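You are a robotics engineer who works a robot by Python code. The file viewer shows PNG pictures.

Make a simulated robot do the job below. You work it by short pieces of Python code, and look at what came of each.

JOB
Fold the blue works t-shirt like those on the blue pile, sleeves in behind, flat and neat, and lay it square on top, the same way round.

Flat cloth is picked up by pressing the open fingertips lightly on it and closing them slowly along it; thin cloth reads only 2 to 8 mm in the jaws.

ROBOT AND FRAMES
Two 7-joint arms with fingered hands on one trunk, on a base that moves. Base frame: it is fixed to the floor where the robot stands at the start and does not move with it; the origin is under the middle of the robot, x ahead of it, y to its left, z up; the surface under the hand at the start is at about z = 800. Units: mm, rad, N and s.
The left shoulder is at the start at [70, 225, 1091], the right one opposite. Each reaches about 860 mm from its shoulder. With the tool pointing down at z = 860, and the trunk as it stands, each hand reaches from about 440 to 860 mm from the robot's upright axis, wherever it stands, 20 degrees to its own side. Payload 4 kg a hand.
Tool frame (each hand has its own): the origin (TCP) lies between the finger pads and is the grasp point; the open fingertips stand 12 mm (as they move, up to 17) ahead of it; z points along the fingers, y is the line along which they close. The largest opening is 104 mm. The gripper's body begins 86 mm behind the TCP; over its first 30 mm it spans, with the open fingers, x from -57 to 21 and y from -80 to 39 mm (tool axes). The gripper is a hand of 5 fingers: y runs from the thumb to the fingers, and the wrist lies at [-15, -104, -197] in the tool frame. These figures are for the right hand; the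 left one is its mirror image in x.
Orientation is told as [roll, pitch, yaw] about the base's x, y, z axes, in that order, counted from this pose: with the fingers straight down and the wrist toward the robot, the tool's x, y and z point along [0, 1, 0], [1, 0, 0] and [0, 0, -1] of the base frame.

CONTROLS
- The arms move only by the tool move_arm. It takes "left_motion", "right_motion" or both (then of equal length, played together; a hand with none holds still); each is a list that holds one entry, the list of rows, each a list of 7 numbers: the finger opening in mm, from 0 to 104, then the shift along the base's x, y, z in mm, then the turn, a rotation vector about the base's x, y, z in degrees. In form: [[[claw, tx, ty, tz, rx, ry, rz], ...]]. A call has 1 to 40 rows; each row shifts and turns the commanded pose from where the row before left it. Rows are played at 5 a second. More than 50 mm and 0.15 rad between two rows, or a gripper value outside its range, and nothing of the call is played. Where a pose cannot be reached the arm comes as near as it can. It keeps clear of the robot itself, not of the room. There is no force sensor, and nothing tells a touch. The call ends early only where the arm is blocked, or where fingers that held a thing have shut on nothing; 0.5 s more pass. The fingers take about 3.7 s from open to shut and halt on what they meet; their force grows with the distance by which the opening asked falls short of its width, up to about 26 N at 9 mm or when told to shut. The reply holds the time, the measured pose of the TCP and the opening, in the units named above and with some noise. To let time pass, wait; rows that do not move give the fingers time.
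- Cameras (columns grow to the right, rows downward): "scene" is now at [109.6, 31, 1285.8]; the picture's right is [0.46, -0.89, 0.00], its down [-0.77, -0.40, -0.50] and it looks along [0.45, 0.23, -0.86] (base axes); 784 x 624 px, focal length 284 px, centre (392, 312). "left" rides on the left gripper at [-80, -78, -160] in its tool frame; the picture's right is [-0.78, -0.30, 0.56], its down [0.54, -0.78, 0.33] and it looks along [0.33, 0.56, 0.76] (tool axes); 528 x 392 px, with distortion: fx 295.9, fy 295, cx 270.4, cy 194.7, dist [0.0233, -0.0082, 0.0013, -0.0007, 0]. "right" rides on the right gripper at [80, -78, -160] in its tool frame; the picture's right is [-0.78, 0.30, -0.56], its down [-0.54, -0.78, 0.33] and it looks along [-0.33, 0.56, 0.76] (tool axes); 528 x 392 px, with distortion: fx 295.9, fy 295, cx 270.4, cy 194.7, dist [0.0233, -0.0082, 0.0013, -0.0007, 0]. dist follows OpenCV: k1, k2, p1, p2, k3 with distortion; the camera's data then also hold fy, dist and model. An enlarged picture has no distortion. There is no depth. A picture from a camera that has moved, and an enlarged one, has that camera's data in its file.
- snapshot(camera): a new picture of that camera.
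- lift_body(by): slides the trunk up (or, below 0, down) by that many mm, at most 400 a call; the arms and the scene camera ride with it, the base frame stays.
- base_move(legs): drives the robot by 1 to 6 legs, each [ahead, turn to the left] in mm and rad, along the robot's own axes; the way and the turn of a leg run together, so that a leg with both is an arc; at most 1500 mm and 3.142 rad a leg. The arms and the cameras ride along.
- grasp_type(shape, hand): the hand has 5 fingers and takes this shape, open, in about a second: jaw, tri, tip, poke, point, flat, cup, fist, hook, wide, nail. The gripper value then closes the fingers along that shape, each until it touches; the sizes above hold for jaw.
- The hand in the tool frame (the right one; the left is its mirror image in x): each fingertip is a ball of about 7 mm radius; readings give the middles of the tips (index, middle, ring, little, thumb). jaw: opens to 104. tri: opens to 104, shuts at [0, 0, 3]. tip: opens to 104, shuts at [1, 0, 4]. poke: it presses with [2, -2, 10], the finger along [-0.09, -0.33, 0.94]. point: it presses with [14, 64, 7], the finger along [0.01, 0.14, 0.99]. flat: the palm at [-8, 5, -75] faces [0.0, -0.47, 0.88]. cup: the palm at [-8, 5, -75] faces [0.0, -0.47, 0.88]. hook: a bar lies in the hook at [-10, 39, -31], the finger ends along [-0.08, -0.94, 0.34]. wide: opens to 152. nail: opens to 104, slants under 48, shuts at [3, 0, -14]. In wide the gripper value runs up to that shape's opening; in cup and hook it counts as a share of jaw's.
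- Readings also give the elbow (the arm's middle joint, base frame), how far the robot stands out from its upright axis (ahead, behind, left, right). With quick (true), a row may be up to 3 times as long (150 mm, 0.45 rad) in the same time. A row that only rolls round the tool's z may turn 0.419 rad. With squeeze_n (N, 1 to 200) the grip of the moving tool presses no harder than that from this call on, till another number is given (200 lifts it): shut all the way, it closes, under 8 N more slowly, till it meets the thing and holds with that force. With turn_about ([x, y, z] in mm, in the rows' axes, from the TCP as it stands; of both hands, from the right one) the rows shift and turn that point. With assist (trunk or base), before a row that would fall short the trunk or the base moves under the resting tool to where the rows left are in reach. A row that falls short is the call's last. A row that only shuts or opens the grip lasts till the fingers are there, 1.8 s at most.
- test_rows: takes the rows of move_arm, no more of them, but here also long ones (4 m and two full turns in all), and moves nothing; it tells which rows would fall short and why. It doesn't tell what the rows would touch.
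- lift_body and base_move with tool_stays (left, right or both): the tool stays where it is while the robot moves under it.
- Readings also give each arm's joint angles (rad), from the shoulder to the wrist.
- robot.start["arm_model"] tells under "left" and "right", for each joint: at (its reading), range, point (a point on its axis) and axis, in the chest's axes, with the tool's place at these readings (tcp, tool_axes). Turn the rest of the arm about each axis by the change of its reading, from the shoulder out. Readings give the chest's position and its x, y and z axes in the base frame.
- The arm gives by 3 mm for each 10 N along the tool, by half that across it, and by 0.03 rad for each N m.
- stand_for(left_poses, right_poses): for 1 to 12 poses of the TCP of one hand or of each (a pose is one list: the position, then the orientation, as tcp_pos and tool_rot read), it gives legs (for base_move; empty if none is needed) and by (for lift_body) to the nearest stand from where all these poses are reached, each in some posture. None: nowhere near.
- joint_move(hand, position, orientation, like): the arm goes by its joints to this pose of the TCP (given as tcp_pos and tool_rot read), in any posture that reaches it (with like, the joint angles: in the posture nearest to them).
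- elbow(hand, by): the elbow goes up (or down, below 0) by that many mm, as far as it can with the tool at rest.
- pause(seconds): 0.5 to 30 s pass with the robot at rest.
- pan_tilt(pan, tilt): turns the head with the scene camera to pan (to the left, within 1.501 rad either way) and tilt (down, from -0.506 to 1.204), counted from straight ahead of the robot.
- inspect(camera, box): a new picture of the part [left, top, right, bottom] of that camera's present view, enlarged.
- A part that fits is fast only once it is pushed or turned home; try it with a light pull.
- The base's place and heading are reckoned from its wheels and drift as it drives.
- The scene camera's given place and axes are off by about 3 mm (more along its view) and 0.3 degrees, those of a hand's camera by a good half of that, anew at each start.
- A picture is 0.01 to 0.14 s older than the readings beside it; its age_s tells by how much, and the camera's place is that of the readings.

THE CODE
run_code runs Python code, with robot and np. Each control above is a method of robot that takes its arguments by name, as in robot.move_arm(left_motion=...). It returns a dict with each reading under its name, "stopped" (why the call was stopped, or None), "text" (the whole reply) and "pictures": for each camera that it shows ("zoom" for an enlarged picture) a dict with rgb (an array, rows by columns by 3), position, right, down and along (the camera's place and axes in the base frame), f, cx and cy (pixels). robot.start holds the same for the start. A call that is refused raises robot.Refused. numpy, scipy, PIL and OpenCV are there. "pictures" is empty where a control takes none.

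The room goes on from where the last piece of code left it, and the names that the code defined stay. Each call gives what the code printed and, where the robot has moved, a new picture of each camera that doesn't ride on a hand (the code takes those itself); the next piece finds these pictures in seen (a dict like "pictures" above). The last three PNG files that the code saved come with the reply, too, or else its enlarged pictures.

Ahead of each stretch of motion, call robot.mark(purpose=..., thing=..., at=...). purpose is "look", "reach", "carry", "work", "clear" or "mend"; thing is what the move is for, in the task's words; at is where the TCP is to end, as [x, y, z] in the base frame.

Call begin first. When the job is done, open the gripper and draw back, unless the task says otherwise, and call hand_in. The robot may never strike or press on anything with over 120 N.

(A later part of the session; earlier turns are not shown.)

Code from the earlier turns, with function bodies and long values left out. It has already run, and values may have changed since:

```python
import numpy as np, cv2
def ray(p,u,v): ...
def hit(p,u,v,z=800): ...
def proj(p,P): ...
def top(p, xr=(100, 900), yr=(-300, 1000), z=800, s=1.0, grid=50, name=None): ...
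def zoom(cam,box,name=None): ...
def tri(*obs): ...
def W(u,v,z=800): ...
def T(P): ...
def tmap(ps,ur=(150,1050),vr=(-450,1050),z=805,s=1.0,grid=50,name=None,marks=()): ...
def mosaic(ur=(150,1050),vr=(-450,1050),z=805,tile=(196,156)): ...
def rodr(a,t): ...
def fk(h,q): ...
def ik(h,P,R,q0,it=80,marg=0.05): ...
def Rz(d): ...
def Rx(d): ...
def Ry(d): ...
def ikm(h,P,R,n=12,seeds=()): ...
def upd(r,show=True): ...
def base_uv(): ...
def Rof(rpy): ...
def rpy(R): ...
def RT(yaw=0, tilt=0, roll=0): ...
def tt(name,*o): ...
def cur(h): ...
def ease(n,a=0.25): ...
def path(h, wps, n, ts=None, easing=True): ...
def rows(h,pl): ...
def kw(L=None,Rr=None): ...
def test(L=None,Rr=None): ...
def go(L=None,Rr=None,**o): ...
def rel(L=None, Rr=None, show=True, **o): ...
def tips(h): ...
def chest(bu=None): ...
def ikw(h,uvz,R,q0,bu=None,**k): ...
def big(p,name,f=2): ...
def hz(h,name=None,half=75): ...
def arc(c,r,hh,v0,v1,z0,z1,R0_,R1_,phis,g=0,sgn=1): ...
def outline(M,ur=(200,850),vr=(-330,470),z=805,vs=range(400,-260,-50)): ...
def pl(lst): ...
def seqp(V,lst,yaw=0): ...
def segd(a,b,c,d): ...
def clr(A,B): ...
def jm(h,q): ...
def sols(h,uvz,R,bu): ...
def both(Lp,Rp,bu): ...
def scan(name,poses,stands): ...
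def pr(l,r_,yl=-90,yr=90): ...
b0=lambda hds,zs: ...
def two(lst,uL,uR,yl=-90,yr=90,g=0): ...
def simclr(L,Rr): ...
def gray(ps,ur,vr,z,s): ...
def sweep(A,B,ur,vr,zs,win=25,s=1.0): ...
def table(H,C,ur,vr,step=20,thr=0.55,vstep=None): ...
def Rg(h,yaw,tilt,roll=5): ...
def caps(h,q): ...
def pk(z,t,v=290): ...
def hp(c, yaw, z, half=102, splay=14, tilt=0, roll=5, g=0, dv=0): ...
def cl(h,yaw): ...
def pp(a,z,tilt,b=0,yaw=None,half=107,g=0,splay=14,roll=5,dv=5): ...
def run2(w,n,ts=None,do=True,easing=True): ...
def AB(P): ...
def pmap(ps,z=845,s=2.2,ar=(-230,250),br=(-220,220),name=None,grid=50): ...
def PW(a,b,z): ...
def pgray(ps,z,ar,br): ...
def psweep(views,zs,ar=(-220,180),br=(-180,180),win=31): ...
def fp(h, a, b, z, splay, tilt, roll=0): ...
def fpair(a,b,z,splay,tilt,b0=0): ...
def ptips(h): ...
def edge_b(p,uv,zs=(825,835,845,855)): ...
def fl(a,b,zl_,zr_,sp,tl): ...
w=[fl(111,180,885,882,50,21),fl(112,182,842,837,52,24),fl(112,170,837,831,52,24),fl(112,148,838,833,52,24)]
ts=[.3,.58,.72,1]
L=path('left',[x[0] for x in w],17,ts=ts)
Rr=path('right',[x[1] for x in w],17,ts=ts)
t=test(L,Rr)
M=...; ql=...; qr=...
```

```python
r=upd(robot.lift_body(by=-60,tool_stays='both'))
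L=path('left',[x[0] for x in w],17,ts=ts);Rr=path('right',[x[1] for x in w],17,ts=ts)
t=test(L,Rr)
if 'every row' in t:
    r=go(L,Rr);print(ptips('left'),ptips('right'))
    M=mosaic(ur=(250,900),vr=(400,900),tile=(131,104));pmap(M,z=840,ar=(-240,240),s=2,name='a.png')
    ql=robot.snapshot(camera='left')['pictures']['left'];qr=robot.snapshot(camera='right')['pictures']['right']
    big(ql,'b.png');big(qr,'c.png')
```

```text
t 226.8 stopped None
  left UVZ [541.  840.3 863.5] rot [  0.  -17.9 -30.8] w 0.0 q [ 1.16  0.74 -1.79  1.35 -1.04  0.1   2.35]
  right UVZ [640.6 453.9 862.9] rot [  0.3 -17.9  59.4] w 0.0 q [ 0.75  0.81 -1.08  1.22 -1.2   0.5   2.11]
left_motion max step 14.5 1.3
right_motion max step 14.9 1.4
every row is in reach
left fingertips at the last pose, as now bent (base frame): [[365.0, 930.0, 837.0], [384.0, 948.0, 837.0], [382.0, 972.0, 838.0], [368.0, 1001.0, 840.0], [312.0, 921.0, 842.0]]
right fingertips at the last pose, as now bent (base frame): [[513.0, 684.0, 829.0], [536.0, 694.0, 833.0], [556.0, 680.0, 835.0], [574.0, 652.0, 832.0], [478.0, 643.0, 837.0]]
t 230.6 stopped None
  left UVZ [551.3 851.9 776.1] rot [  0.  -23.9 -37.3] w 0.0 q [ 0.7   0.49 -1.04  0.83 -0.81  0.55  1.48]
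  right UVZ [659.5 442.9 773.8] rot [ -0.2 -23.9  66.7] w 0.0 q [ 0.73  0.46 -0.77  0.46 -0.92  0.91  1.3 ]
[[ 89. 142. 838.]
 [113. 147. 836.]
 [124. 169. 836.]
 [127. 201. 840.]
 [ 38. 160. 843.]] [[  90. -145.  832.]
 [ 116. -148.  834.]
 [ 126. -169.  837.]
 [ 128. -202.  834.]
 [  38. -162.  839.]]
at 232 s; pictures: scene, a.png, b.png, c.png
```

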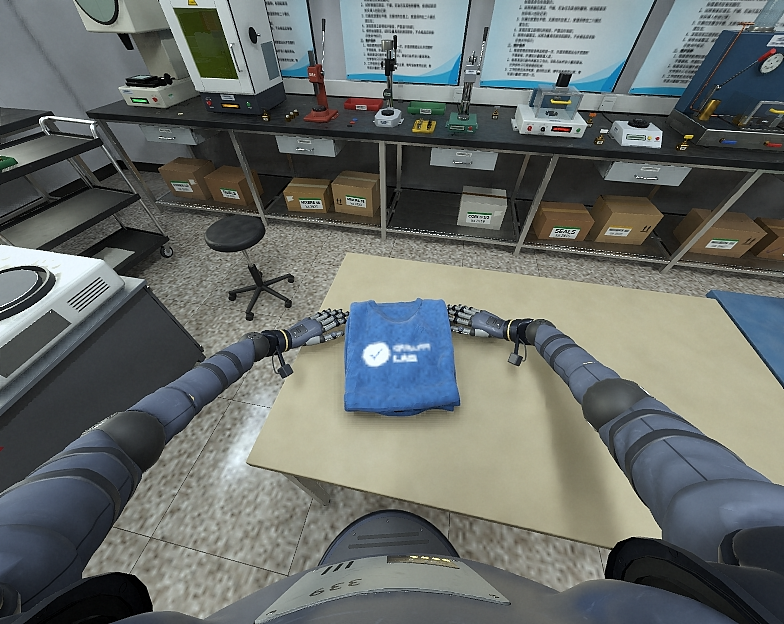

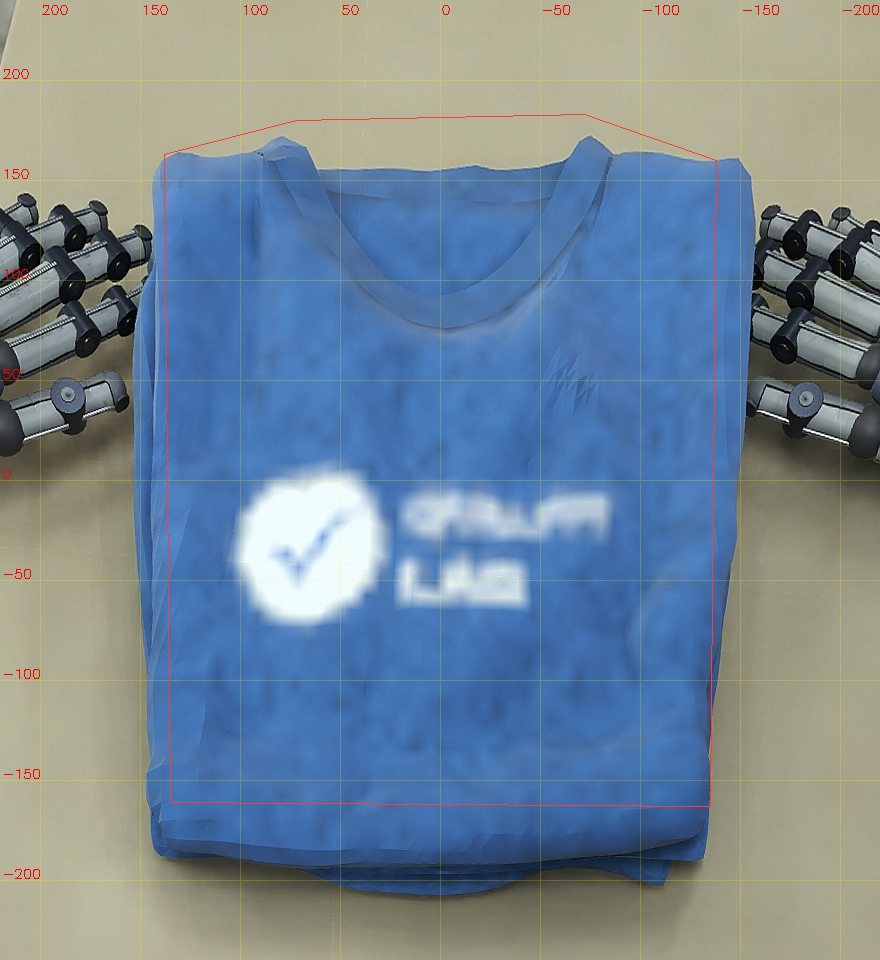

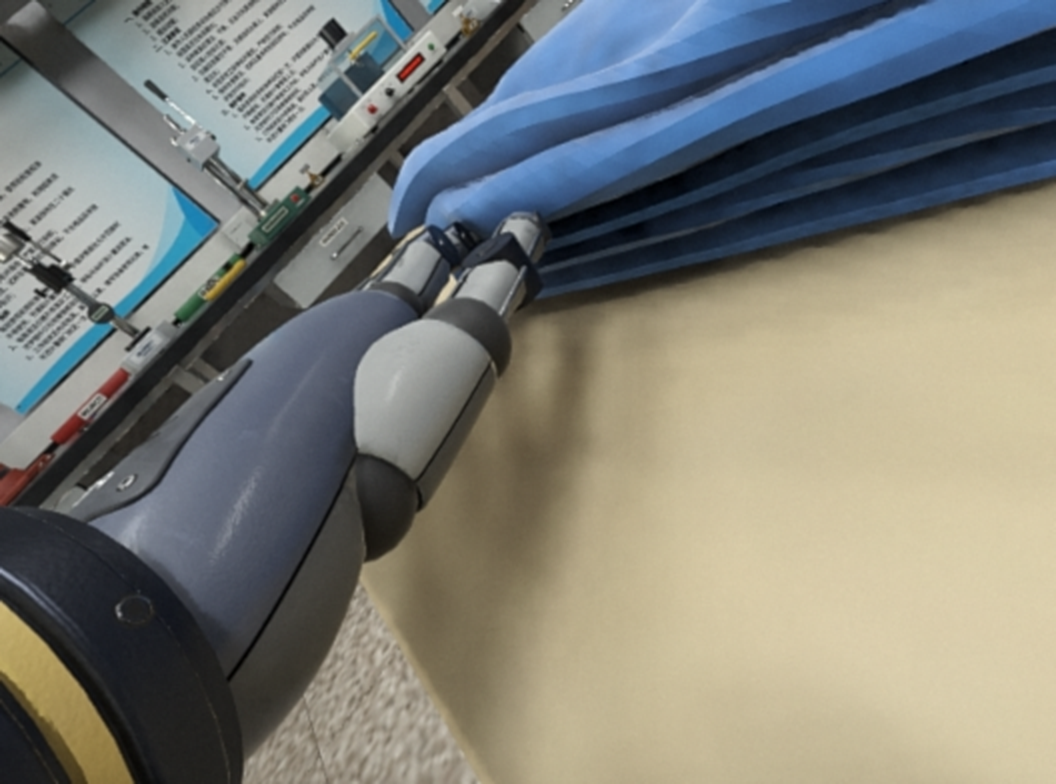

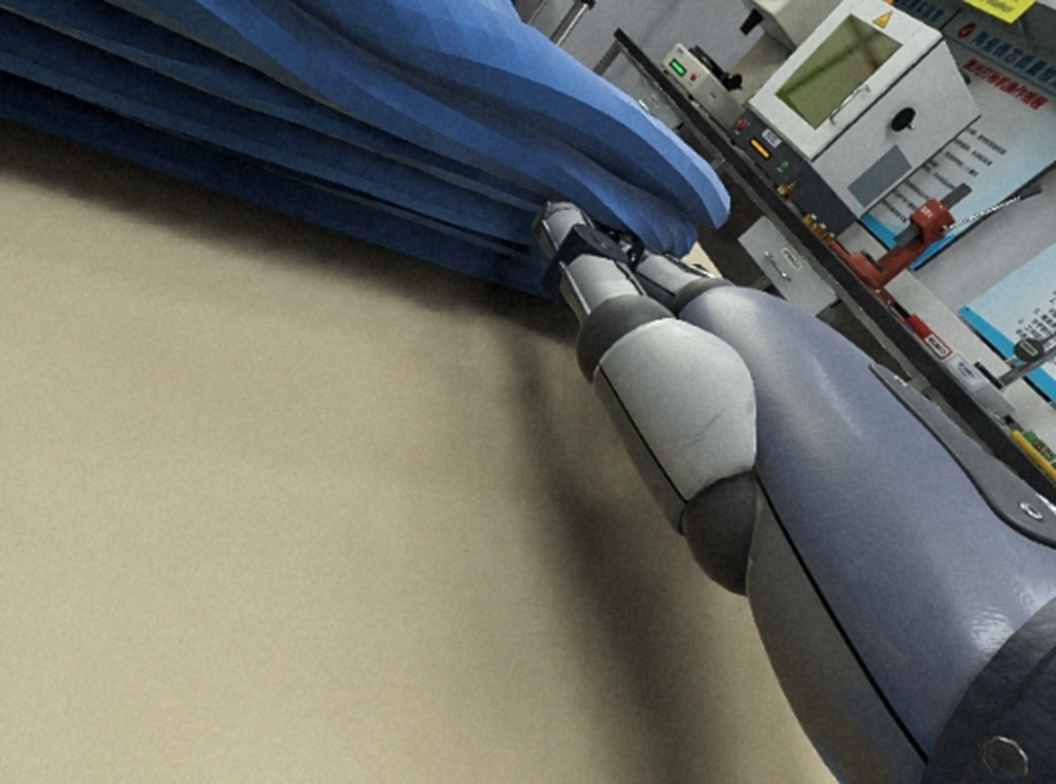

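```python
robot.mark(purpose='work',thing='folded blue works t-shirt, pat its shoulders flat',at=list(W(*fp('left',118,58,849,45,29)[0])))
w=[fl(110,172,838,834,52,24),fl(108,180,860,858,50,24),fl(110,160,908,908,47,26),fl(116,70,908,908,45,29),fl(118,58,885,885,45,29),fl(118,58,849,849,45,29)]
ts=[.14,.26,.44,.7,.82,1]
L=path('left',[x[0] for x in w],25,ts=ts);Rr=path('right',[x[1] for x in w],25,ts=ts)
L+=[L[-1]]*2;Rr+=[Rr[-1]]*2
t=test(L,Rr);print(simclr(L,Rr))
if 'every row' in t:
    r=go(L,Rr);print(ptips('left'),ptips('right'))
    zoom('scene',[310,280,500,430],'a.png')
```

```text
left_motion max step 21.5 0.9
right_motion max step 21.5 0.9
every row is in reach
left fingertips at the last pose, as now bent (base frame): [[417.0, 854.0, 850.0], [434.0, 873.0, 849.0], [430.0, 897.0, 849.0], [412.0, 925.0, 850.0], [366.0, 839.0, 849.0]]
right fingertips at the last pose, as now bent (base frame): [[472.0, 768.0, 846.0], [497.0, 774.0, 849.0], [514.0, 758.0, 850.0], [530.0, 727.0, 845.0], [433.0, 730.0, 849.0]]
171
t 237.5 stopped None
  left UVZ [578.7 754.3 781.4] rot [  0.  -28.8 -30.7] w 0.0 q [ 0.61  0.36 -0.99  0.95 -0.98  0.26  1.63]
  right UVZ [636.7 541.2 780.9] rot [  0.1 -28.9  59.5] w 0.0 q [ 0.57  0.44 -0.78  0.87 -0.95  0.52  1.48]
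[[ 94.  49. 849.]
 [119.  57. 849.]
 [126.  81. 848.]
 [126. 113. 850.]
 [ 42.  62. 850.]] [[  97.  -51.  848.]
 [ 122.  -60.  849.]
 [ 129.  -82.  850.]
 [ 127. -116.  846.]
 [  43.  -64.  849.]]
at 238 s; pictures: scene, a.png
```

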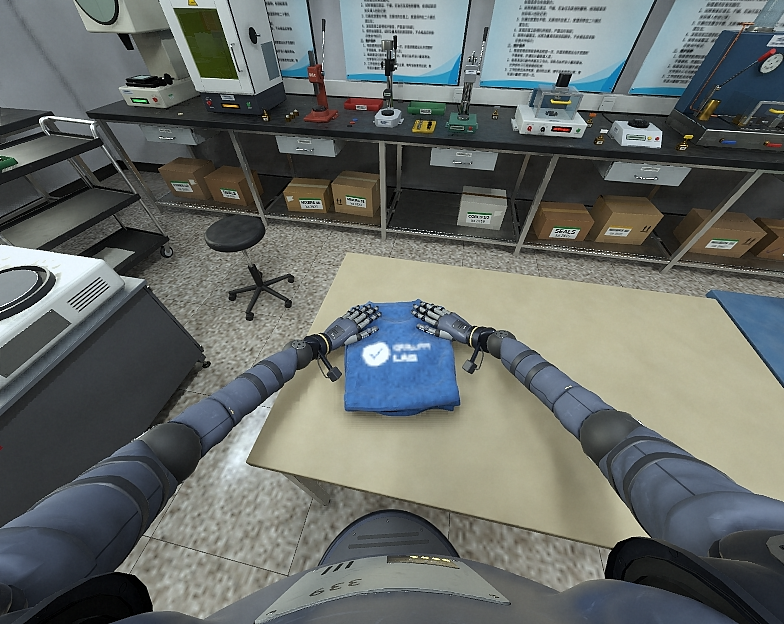

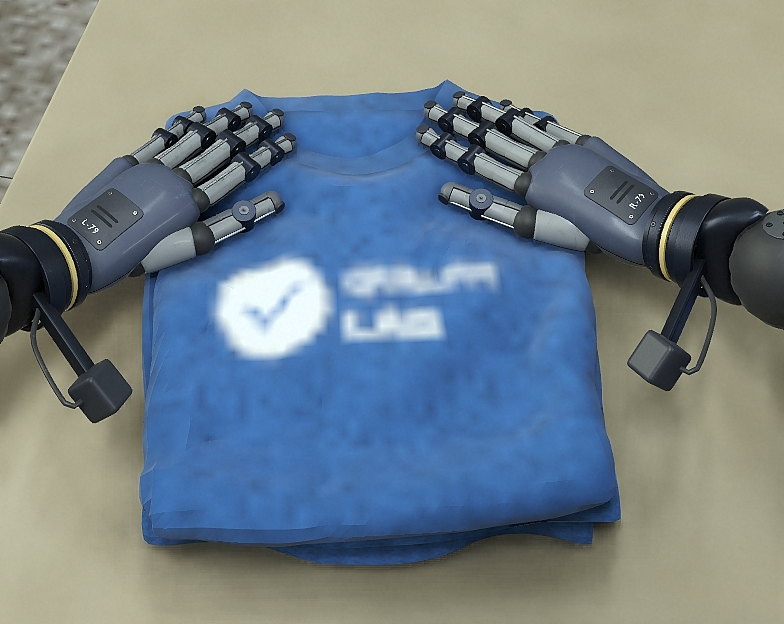

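```python
robot.mark(purpose='clear',thing='folded blue works t-shirt on the blue pile',at=list(W(*fp('left',-90,235,1000,40,-5)[0])))
w=[fl(118,58,890,890,45,29),fl(90,95,940,940,45,22),fl(-90,235,1000,1000,40,-5)]
ts=[.2,.42,1]
L=path('left',[x[0] for x in w],18,ts=ts);Rr=path('right',[x[1] for x in w],18,ts=ts)
t=test(L,Rr)
if 'every row' in t:
    r=go(L,Rr)
    M=mosaic(ur=(250,900),vr=(400,900),tile=(131,104));pmap(M,z=848,ar=(-240,240),s=2,name='a.png')
    ql=robot.snapshot(camera='left')['pictures']['left'];qr=robot.snapshot(camera='right')['pictures']['right']
    big(ql,'b.png');big(qr,'c.png')
```

```text
left_motion max step 32.2 3.1
right_motion max step 32.3 3.1
every row is in reach
left fingertips at the last pose, as now bent (base frame): [[152.0, 900.0, 1007.0], [165.0, 921.0, 1000.0], [160.0, 944.0, 1006.0], [144.0, 969.0, 1019.0], [110.0, 879.0, 1032.0]]
right fingertips at the last pose, as now bent (base frame): [[383.0, 515.0, 1006.0], [407.0, 516.0, 999.0], [424.0, 501.0, 1006.0], [437.0, 471.0, 1016.0], [343.0, 488.0, 1031.0]]
t 242.1 stopped None
  left UVZ [309.7 876.7 989.5] rot [ -0.1   5.  -25.5] w 0.0 q [ 2.13  1.24 -2.56  2.28  1.12 -0.59  0.49]
  right UVZ [461.7 303.  989.2] rot [-0.2  4.6 54.5] w 0.0 q [ 1.13  1.56 -1.44  2.09 -1.62  0.74  2.92]
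at 242 s; pictures: scene, a.png, b.png, c.png
```

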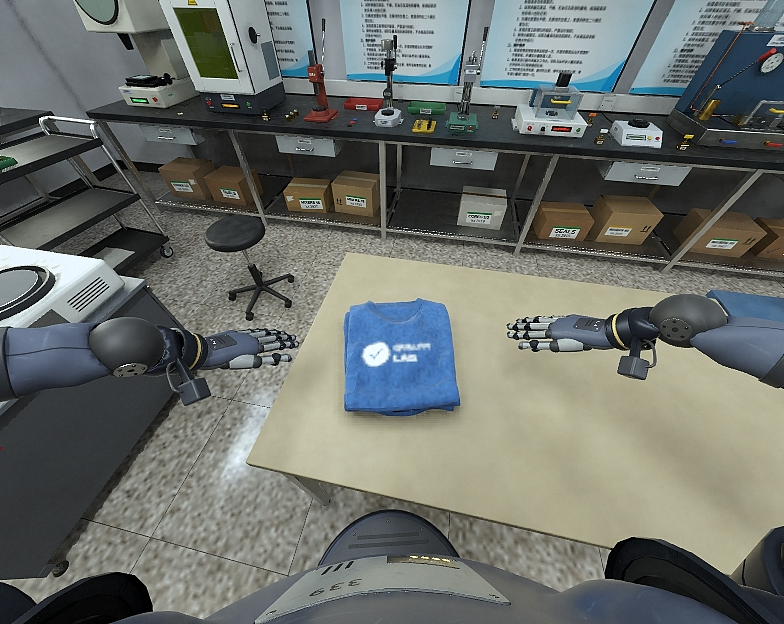

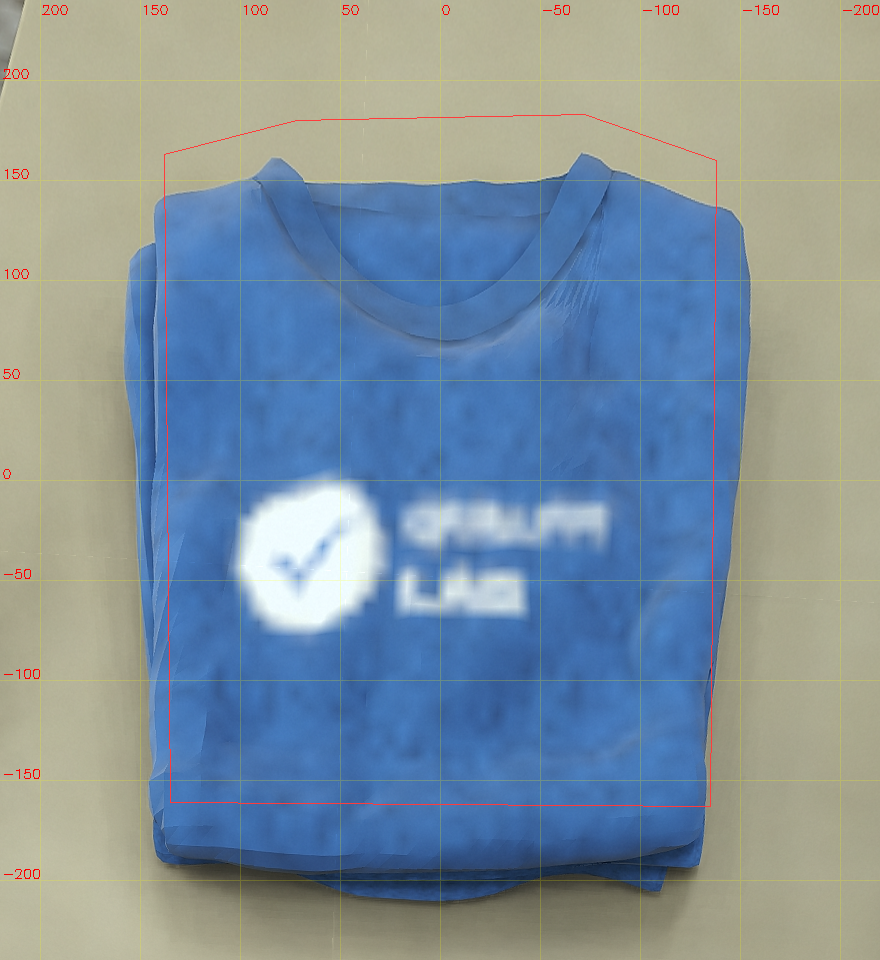

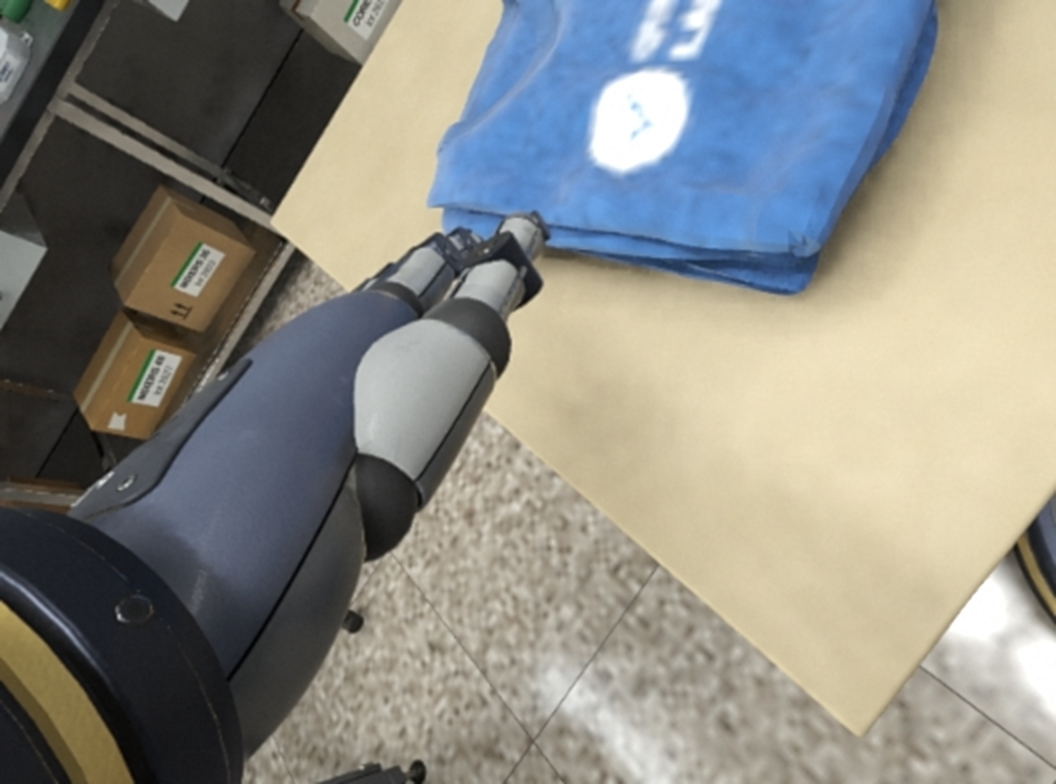

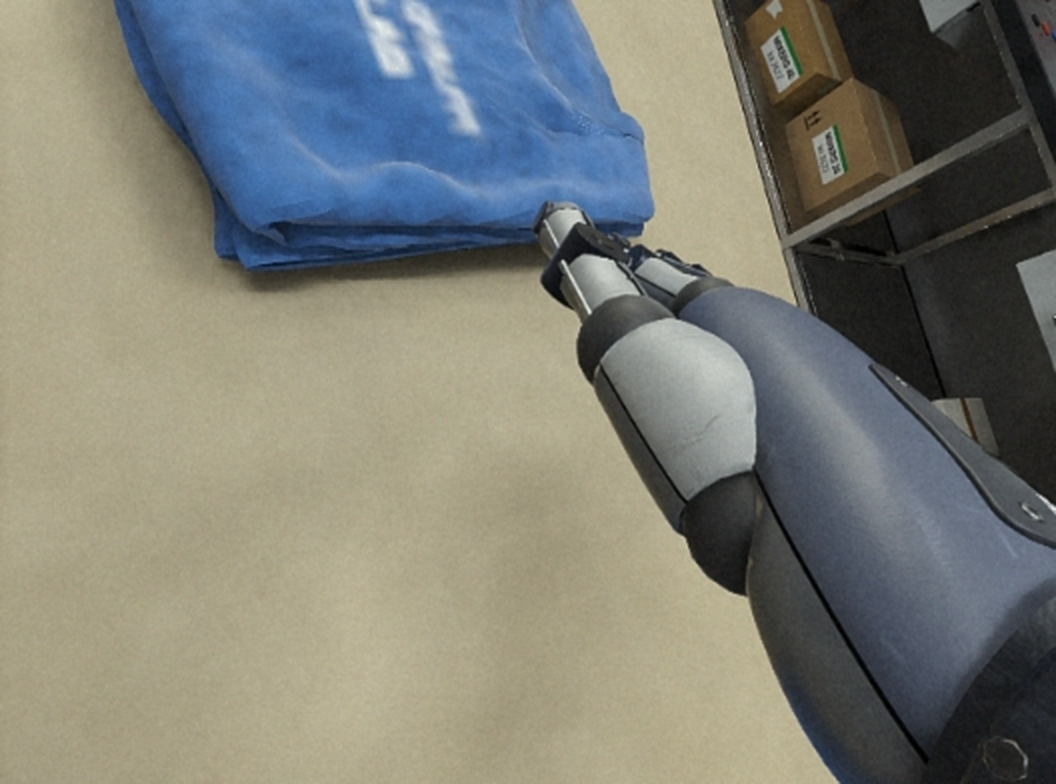

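```python
zl=zoom('left',[200,0,480,160],'a.png');zr=zoom('right',[50,0,340,150],'b.png')
H,C=psweep([M,[zl],[zr]],np.arange(830,890,1.5),win=33);table(H,C,(-220,180),(-180,180),thr=0.5)
ok=C>0.6;print(np.percentile(H[ok],[10,50,90,98]))
zoom('scene',[325,285,480,430],'c.png');
```

```text
170  150  130  110   90   70   50   30   10  -10  -30  -50  -70  -90 -110 -130 -150 -170
 170    .    .    .    .    .    .    .    .    .    .    .    .    .    .    .    .    .    .
 150    .    .    .    .    .  837    .  837  836  834  839    .    .    .  837    .    .    .
 130    .    .    .    .  851    .    .    .  848  848  848  851  855  855  854  848    .    .
 110    .    .    .    .    .  858    .  863    .    .    .    .  854  854  858  858  839    .
  90    .    .  858  881    .  857    .    .    .    .    .  852  854  854    .    .  840    .
  70    .  860  860    .    .    .    .    .    .    .    .  854  855  855  855    .    .    .
  50    .  860  860    .    .    .    .    .    .    .    .  858  857  855  855    .    .    .
  30    .    .  858    .    .    .    .    .    .    .  863  863  858  857  863    .    .    .
  10    .    .    .    .  852  864  860  857  843  842  861  848  860  852  851    .    .    .
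 -10    .    .  855  863  876  882  855  857    .  845  860  858  860  860  852    .    .    .
 -30    .    .  855  860  887  861  858  857    .  845  860  860  861  861  854  845    .    .
 -50    .    .  855  857  855  842  861  858    .  846  861  861  863  861  857  845    .    .
 -70    .    .  855  854  851  845  864  860  858  839  861  861  858  854  855  845    .    .
 -90    .    .  854  858  851  837  867  854    .    .  852  854  852  855    .  845    .    .
-110    .    .    .  861  854  852  851  852  848    .  852  852  851    .    .  845    .    .
-130    .    .    .  867  854  851  849  846    .    .  851  851  852    .    .    .    .    .
-150    .    .    .  869  861  857  852  849    .    .  849    .    .    .    .    .    .    .
-170    .    .  840  870  864  861  855  854  849  854  860  860  861  861    .    .    .    .
-190    .    .    .  869  863  848  836  830  842  839  843  864  872  879    .    .    .    .
-210    .    .    .    .    .    .    .    .    .    .    .    .    .    .    .    .    .    .
[840.5 855.5 864.5 879.5]
at 242 s; pictures: a.png, b.png, c.png
```

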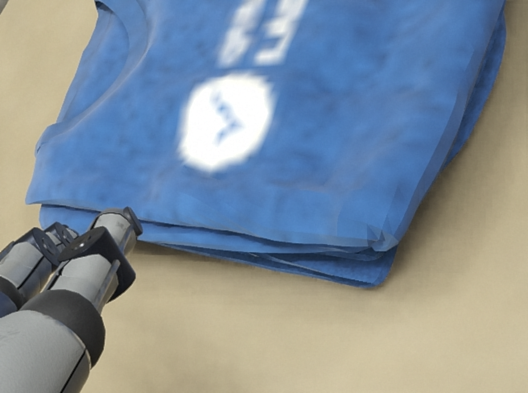

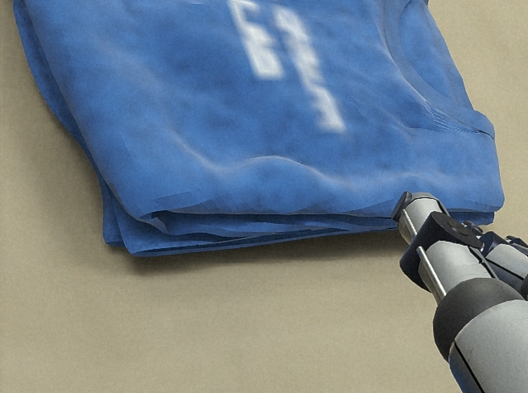

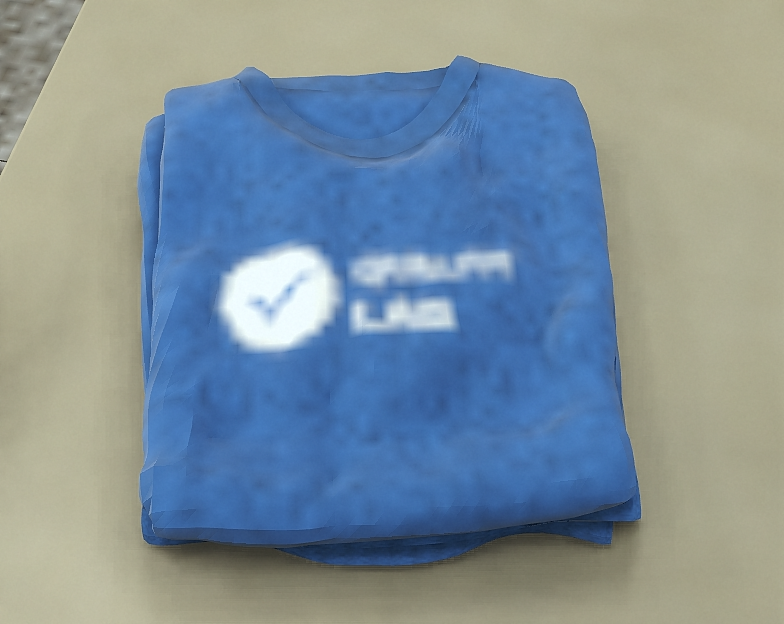

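Request:
hand_in()

```text
Handed in.
```

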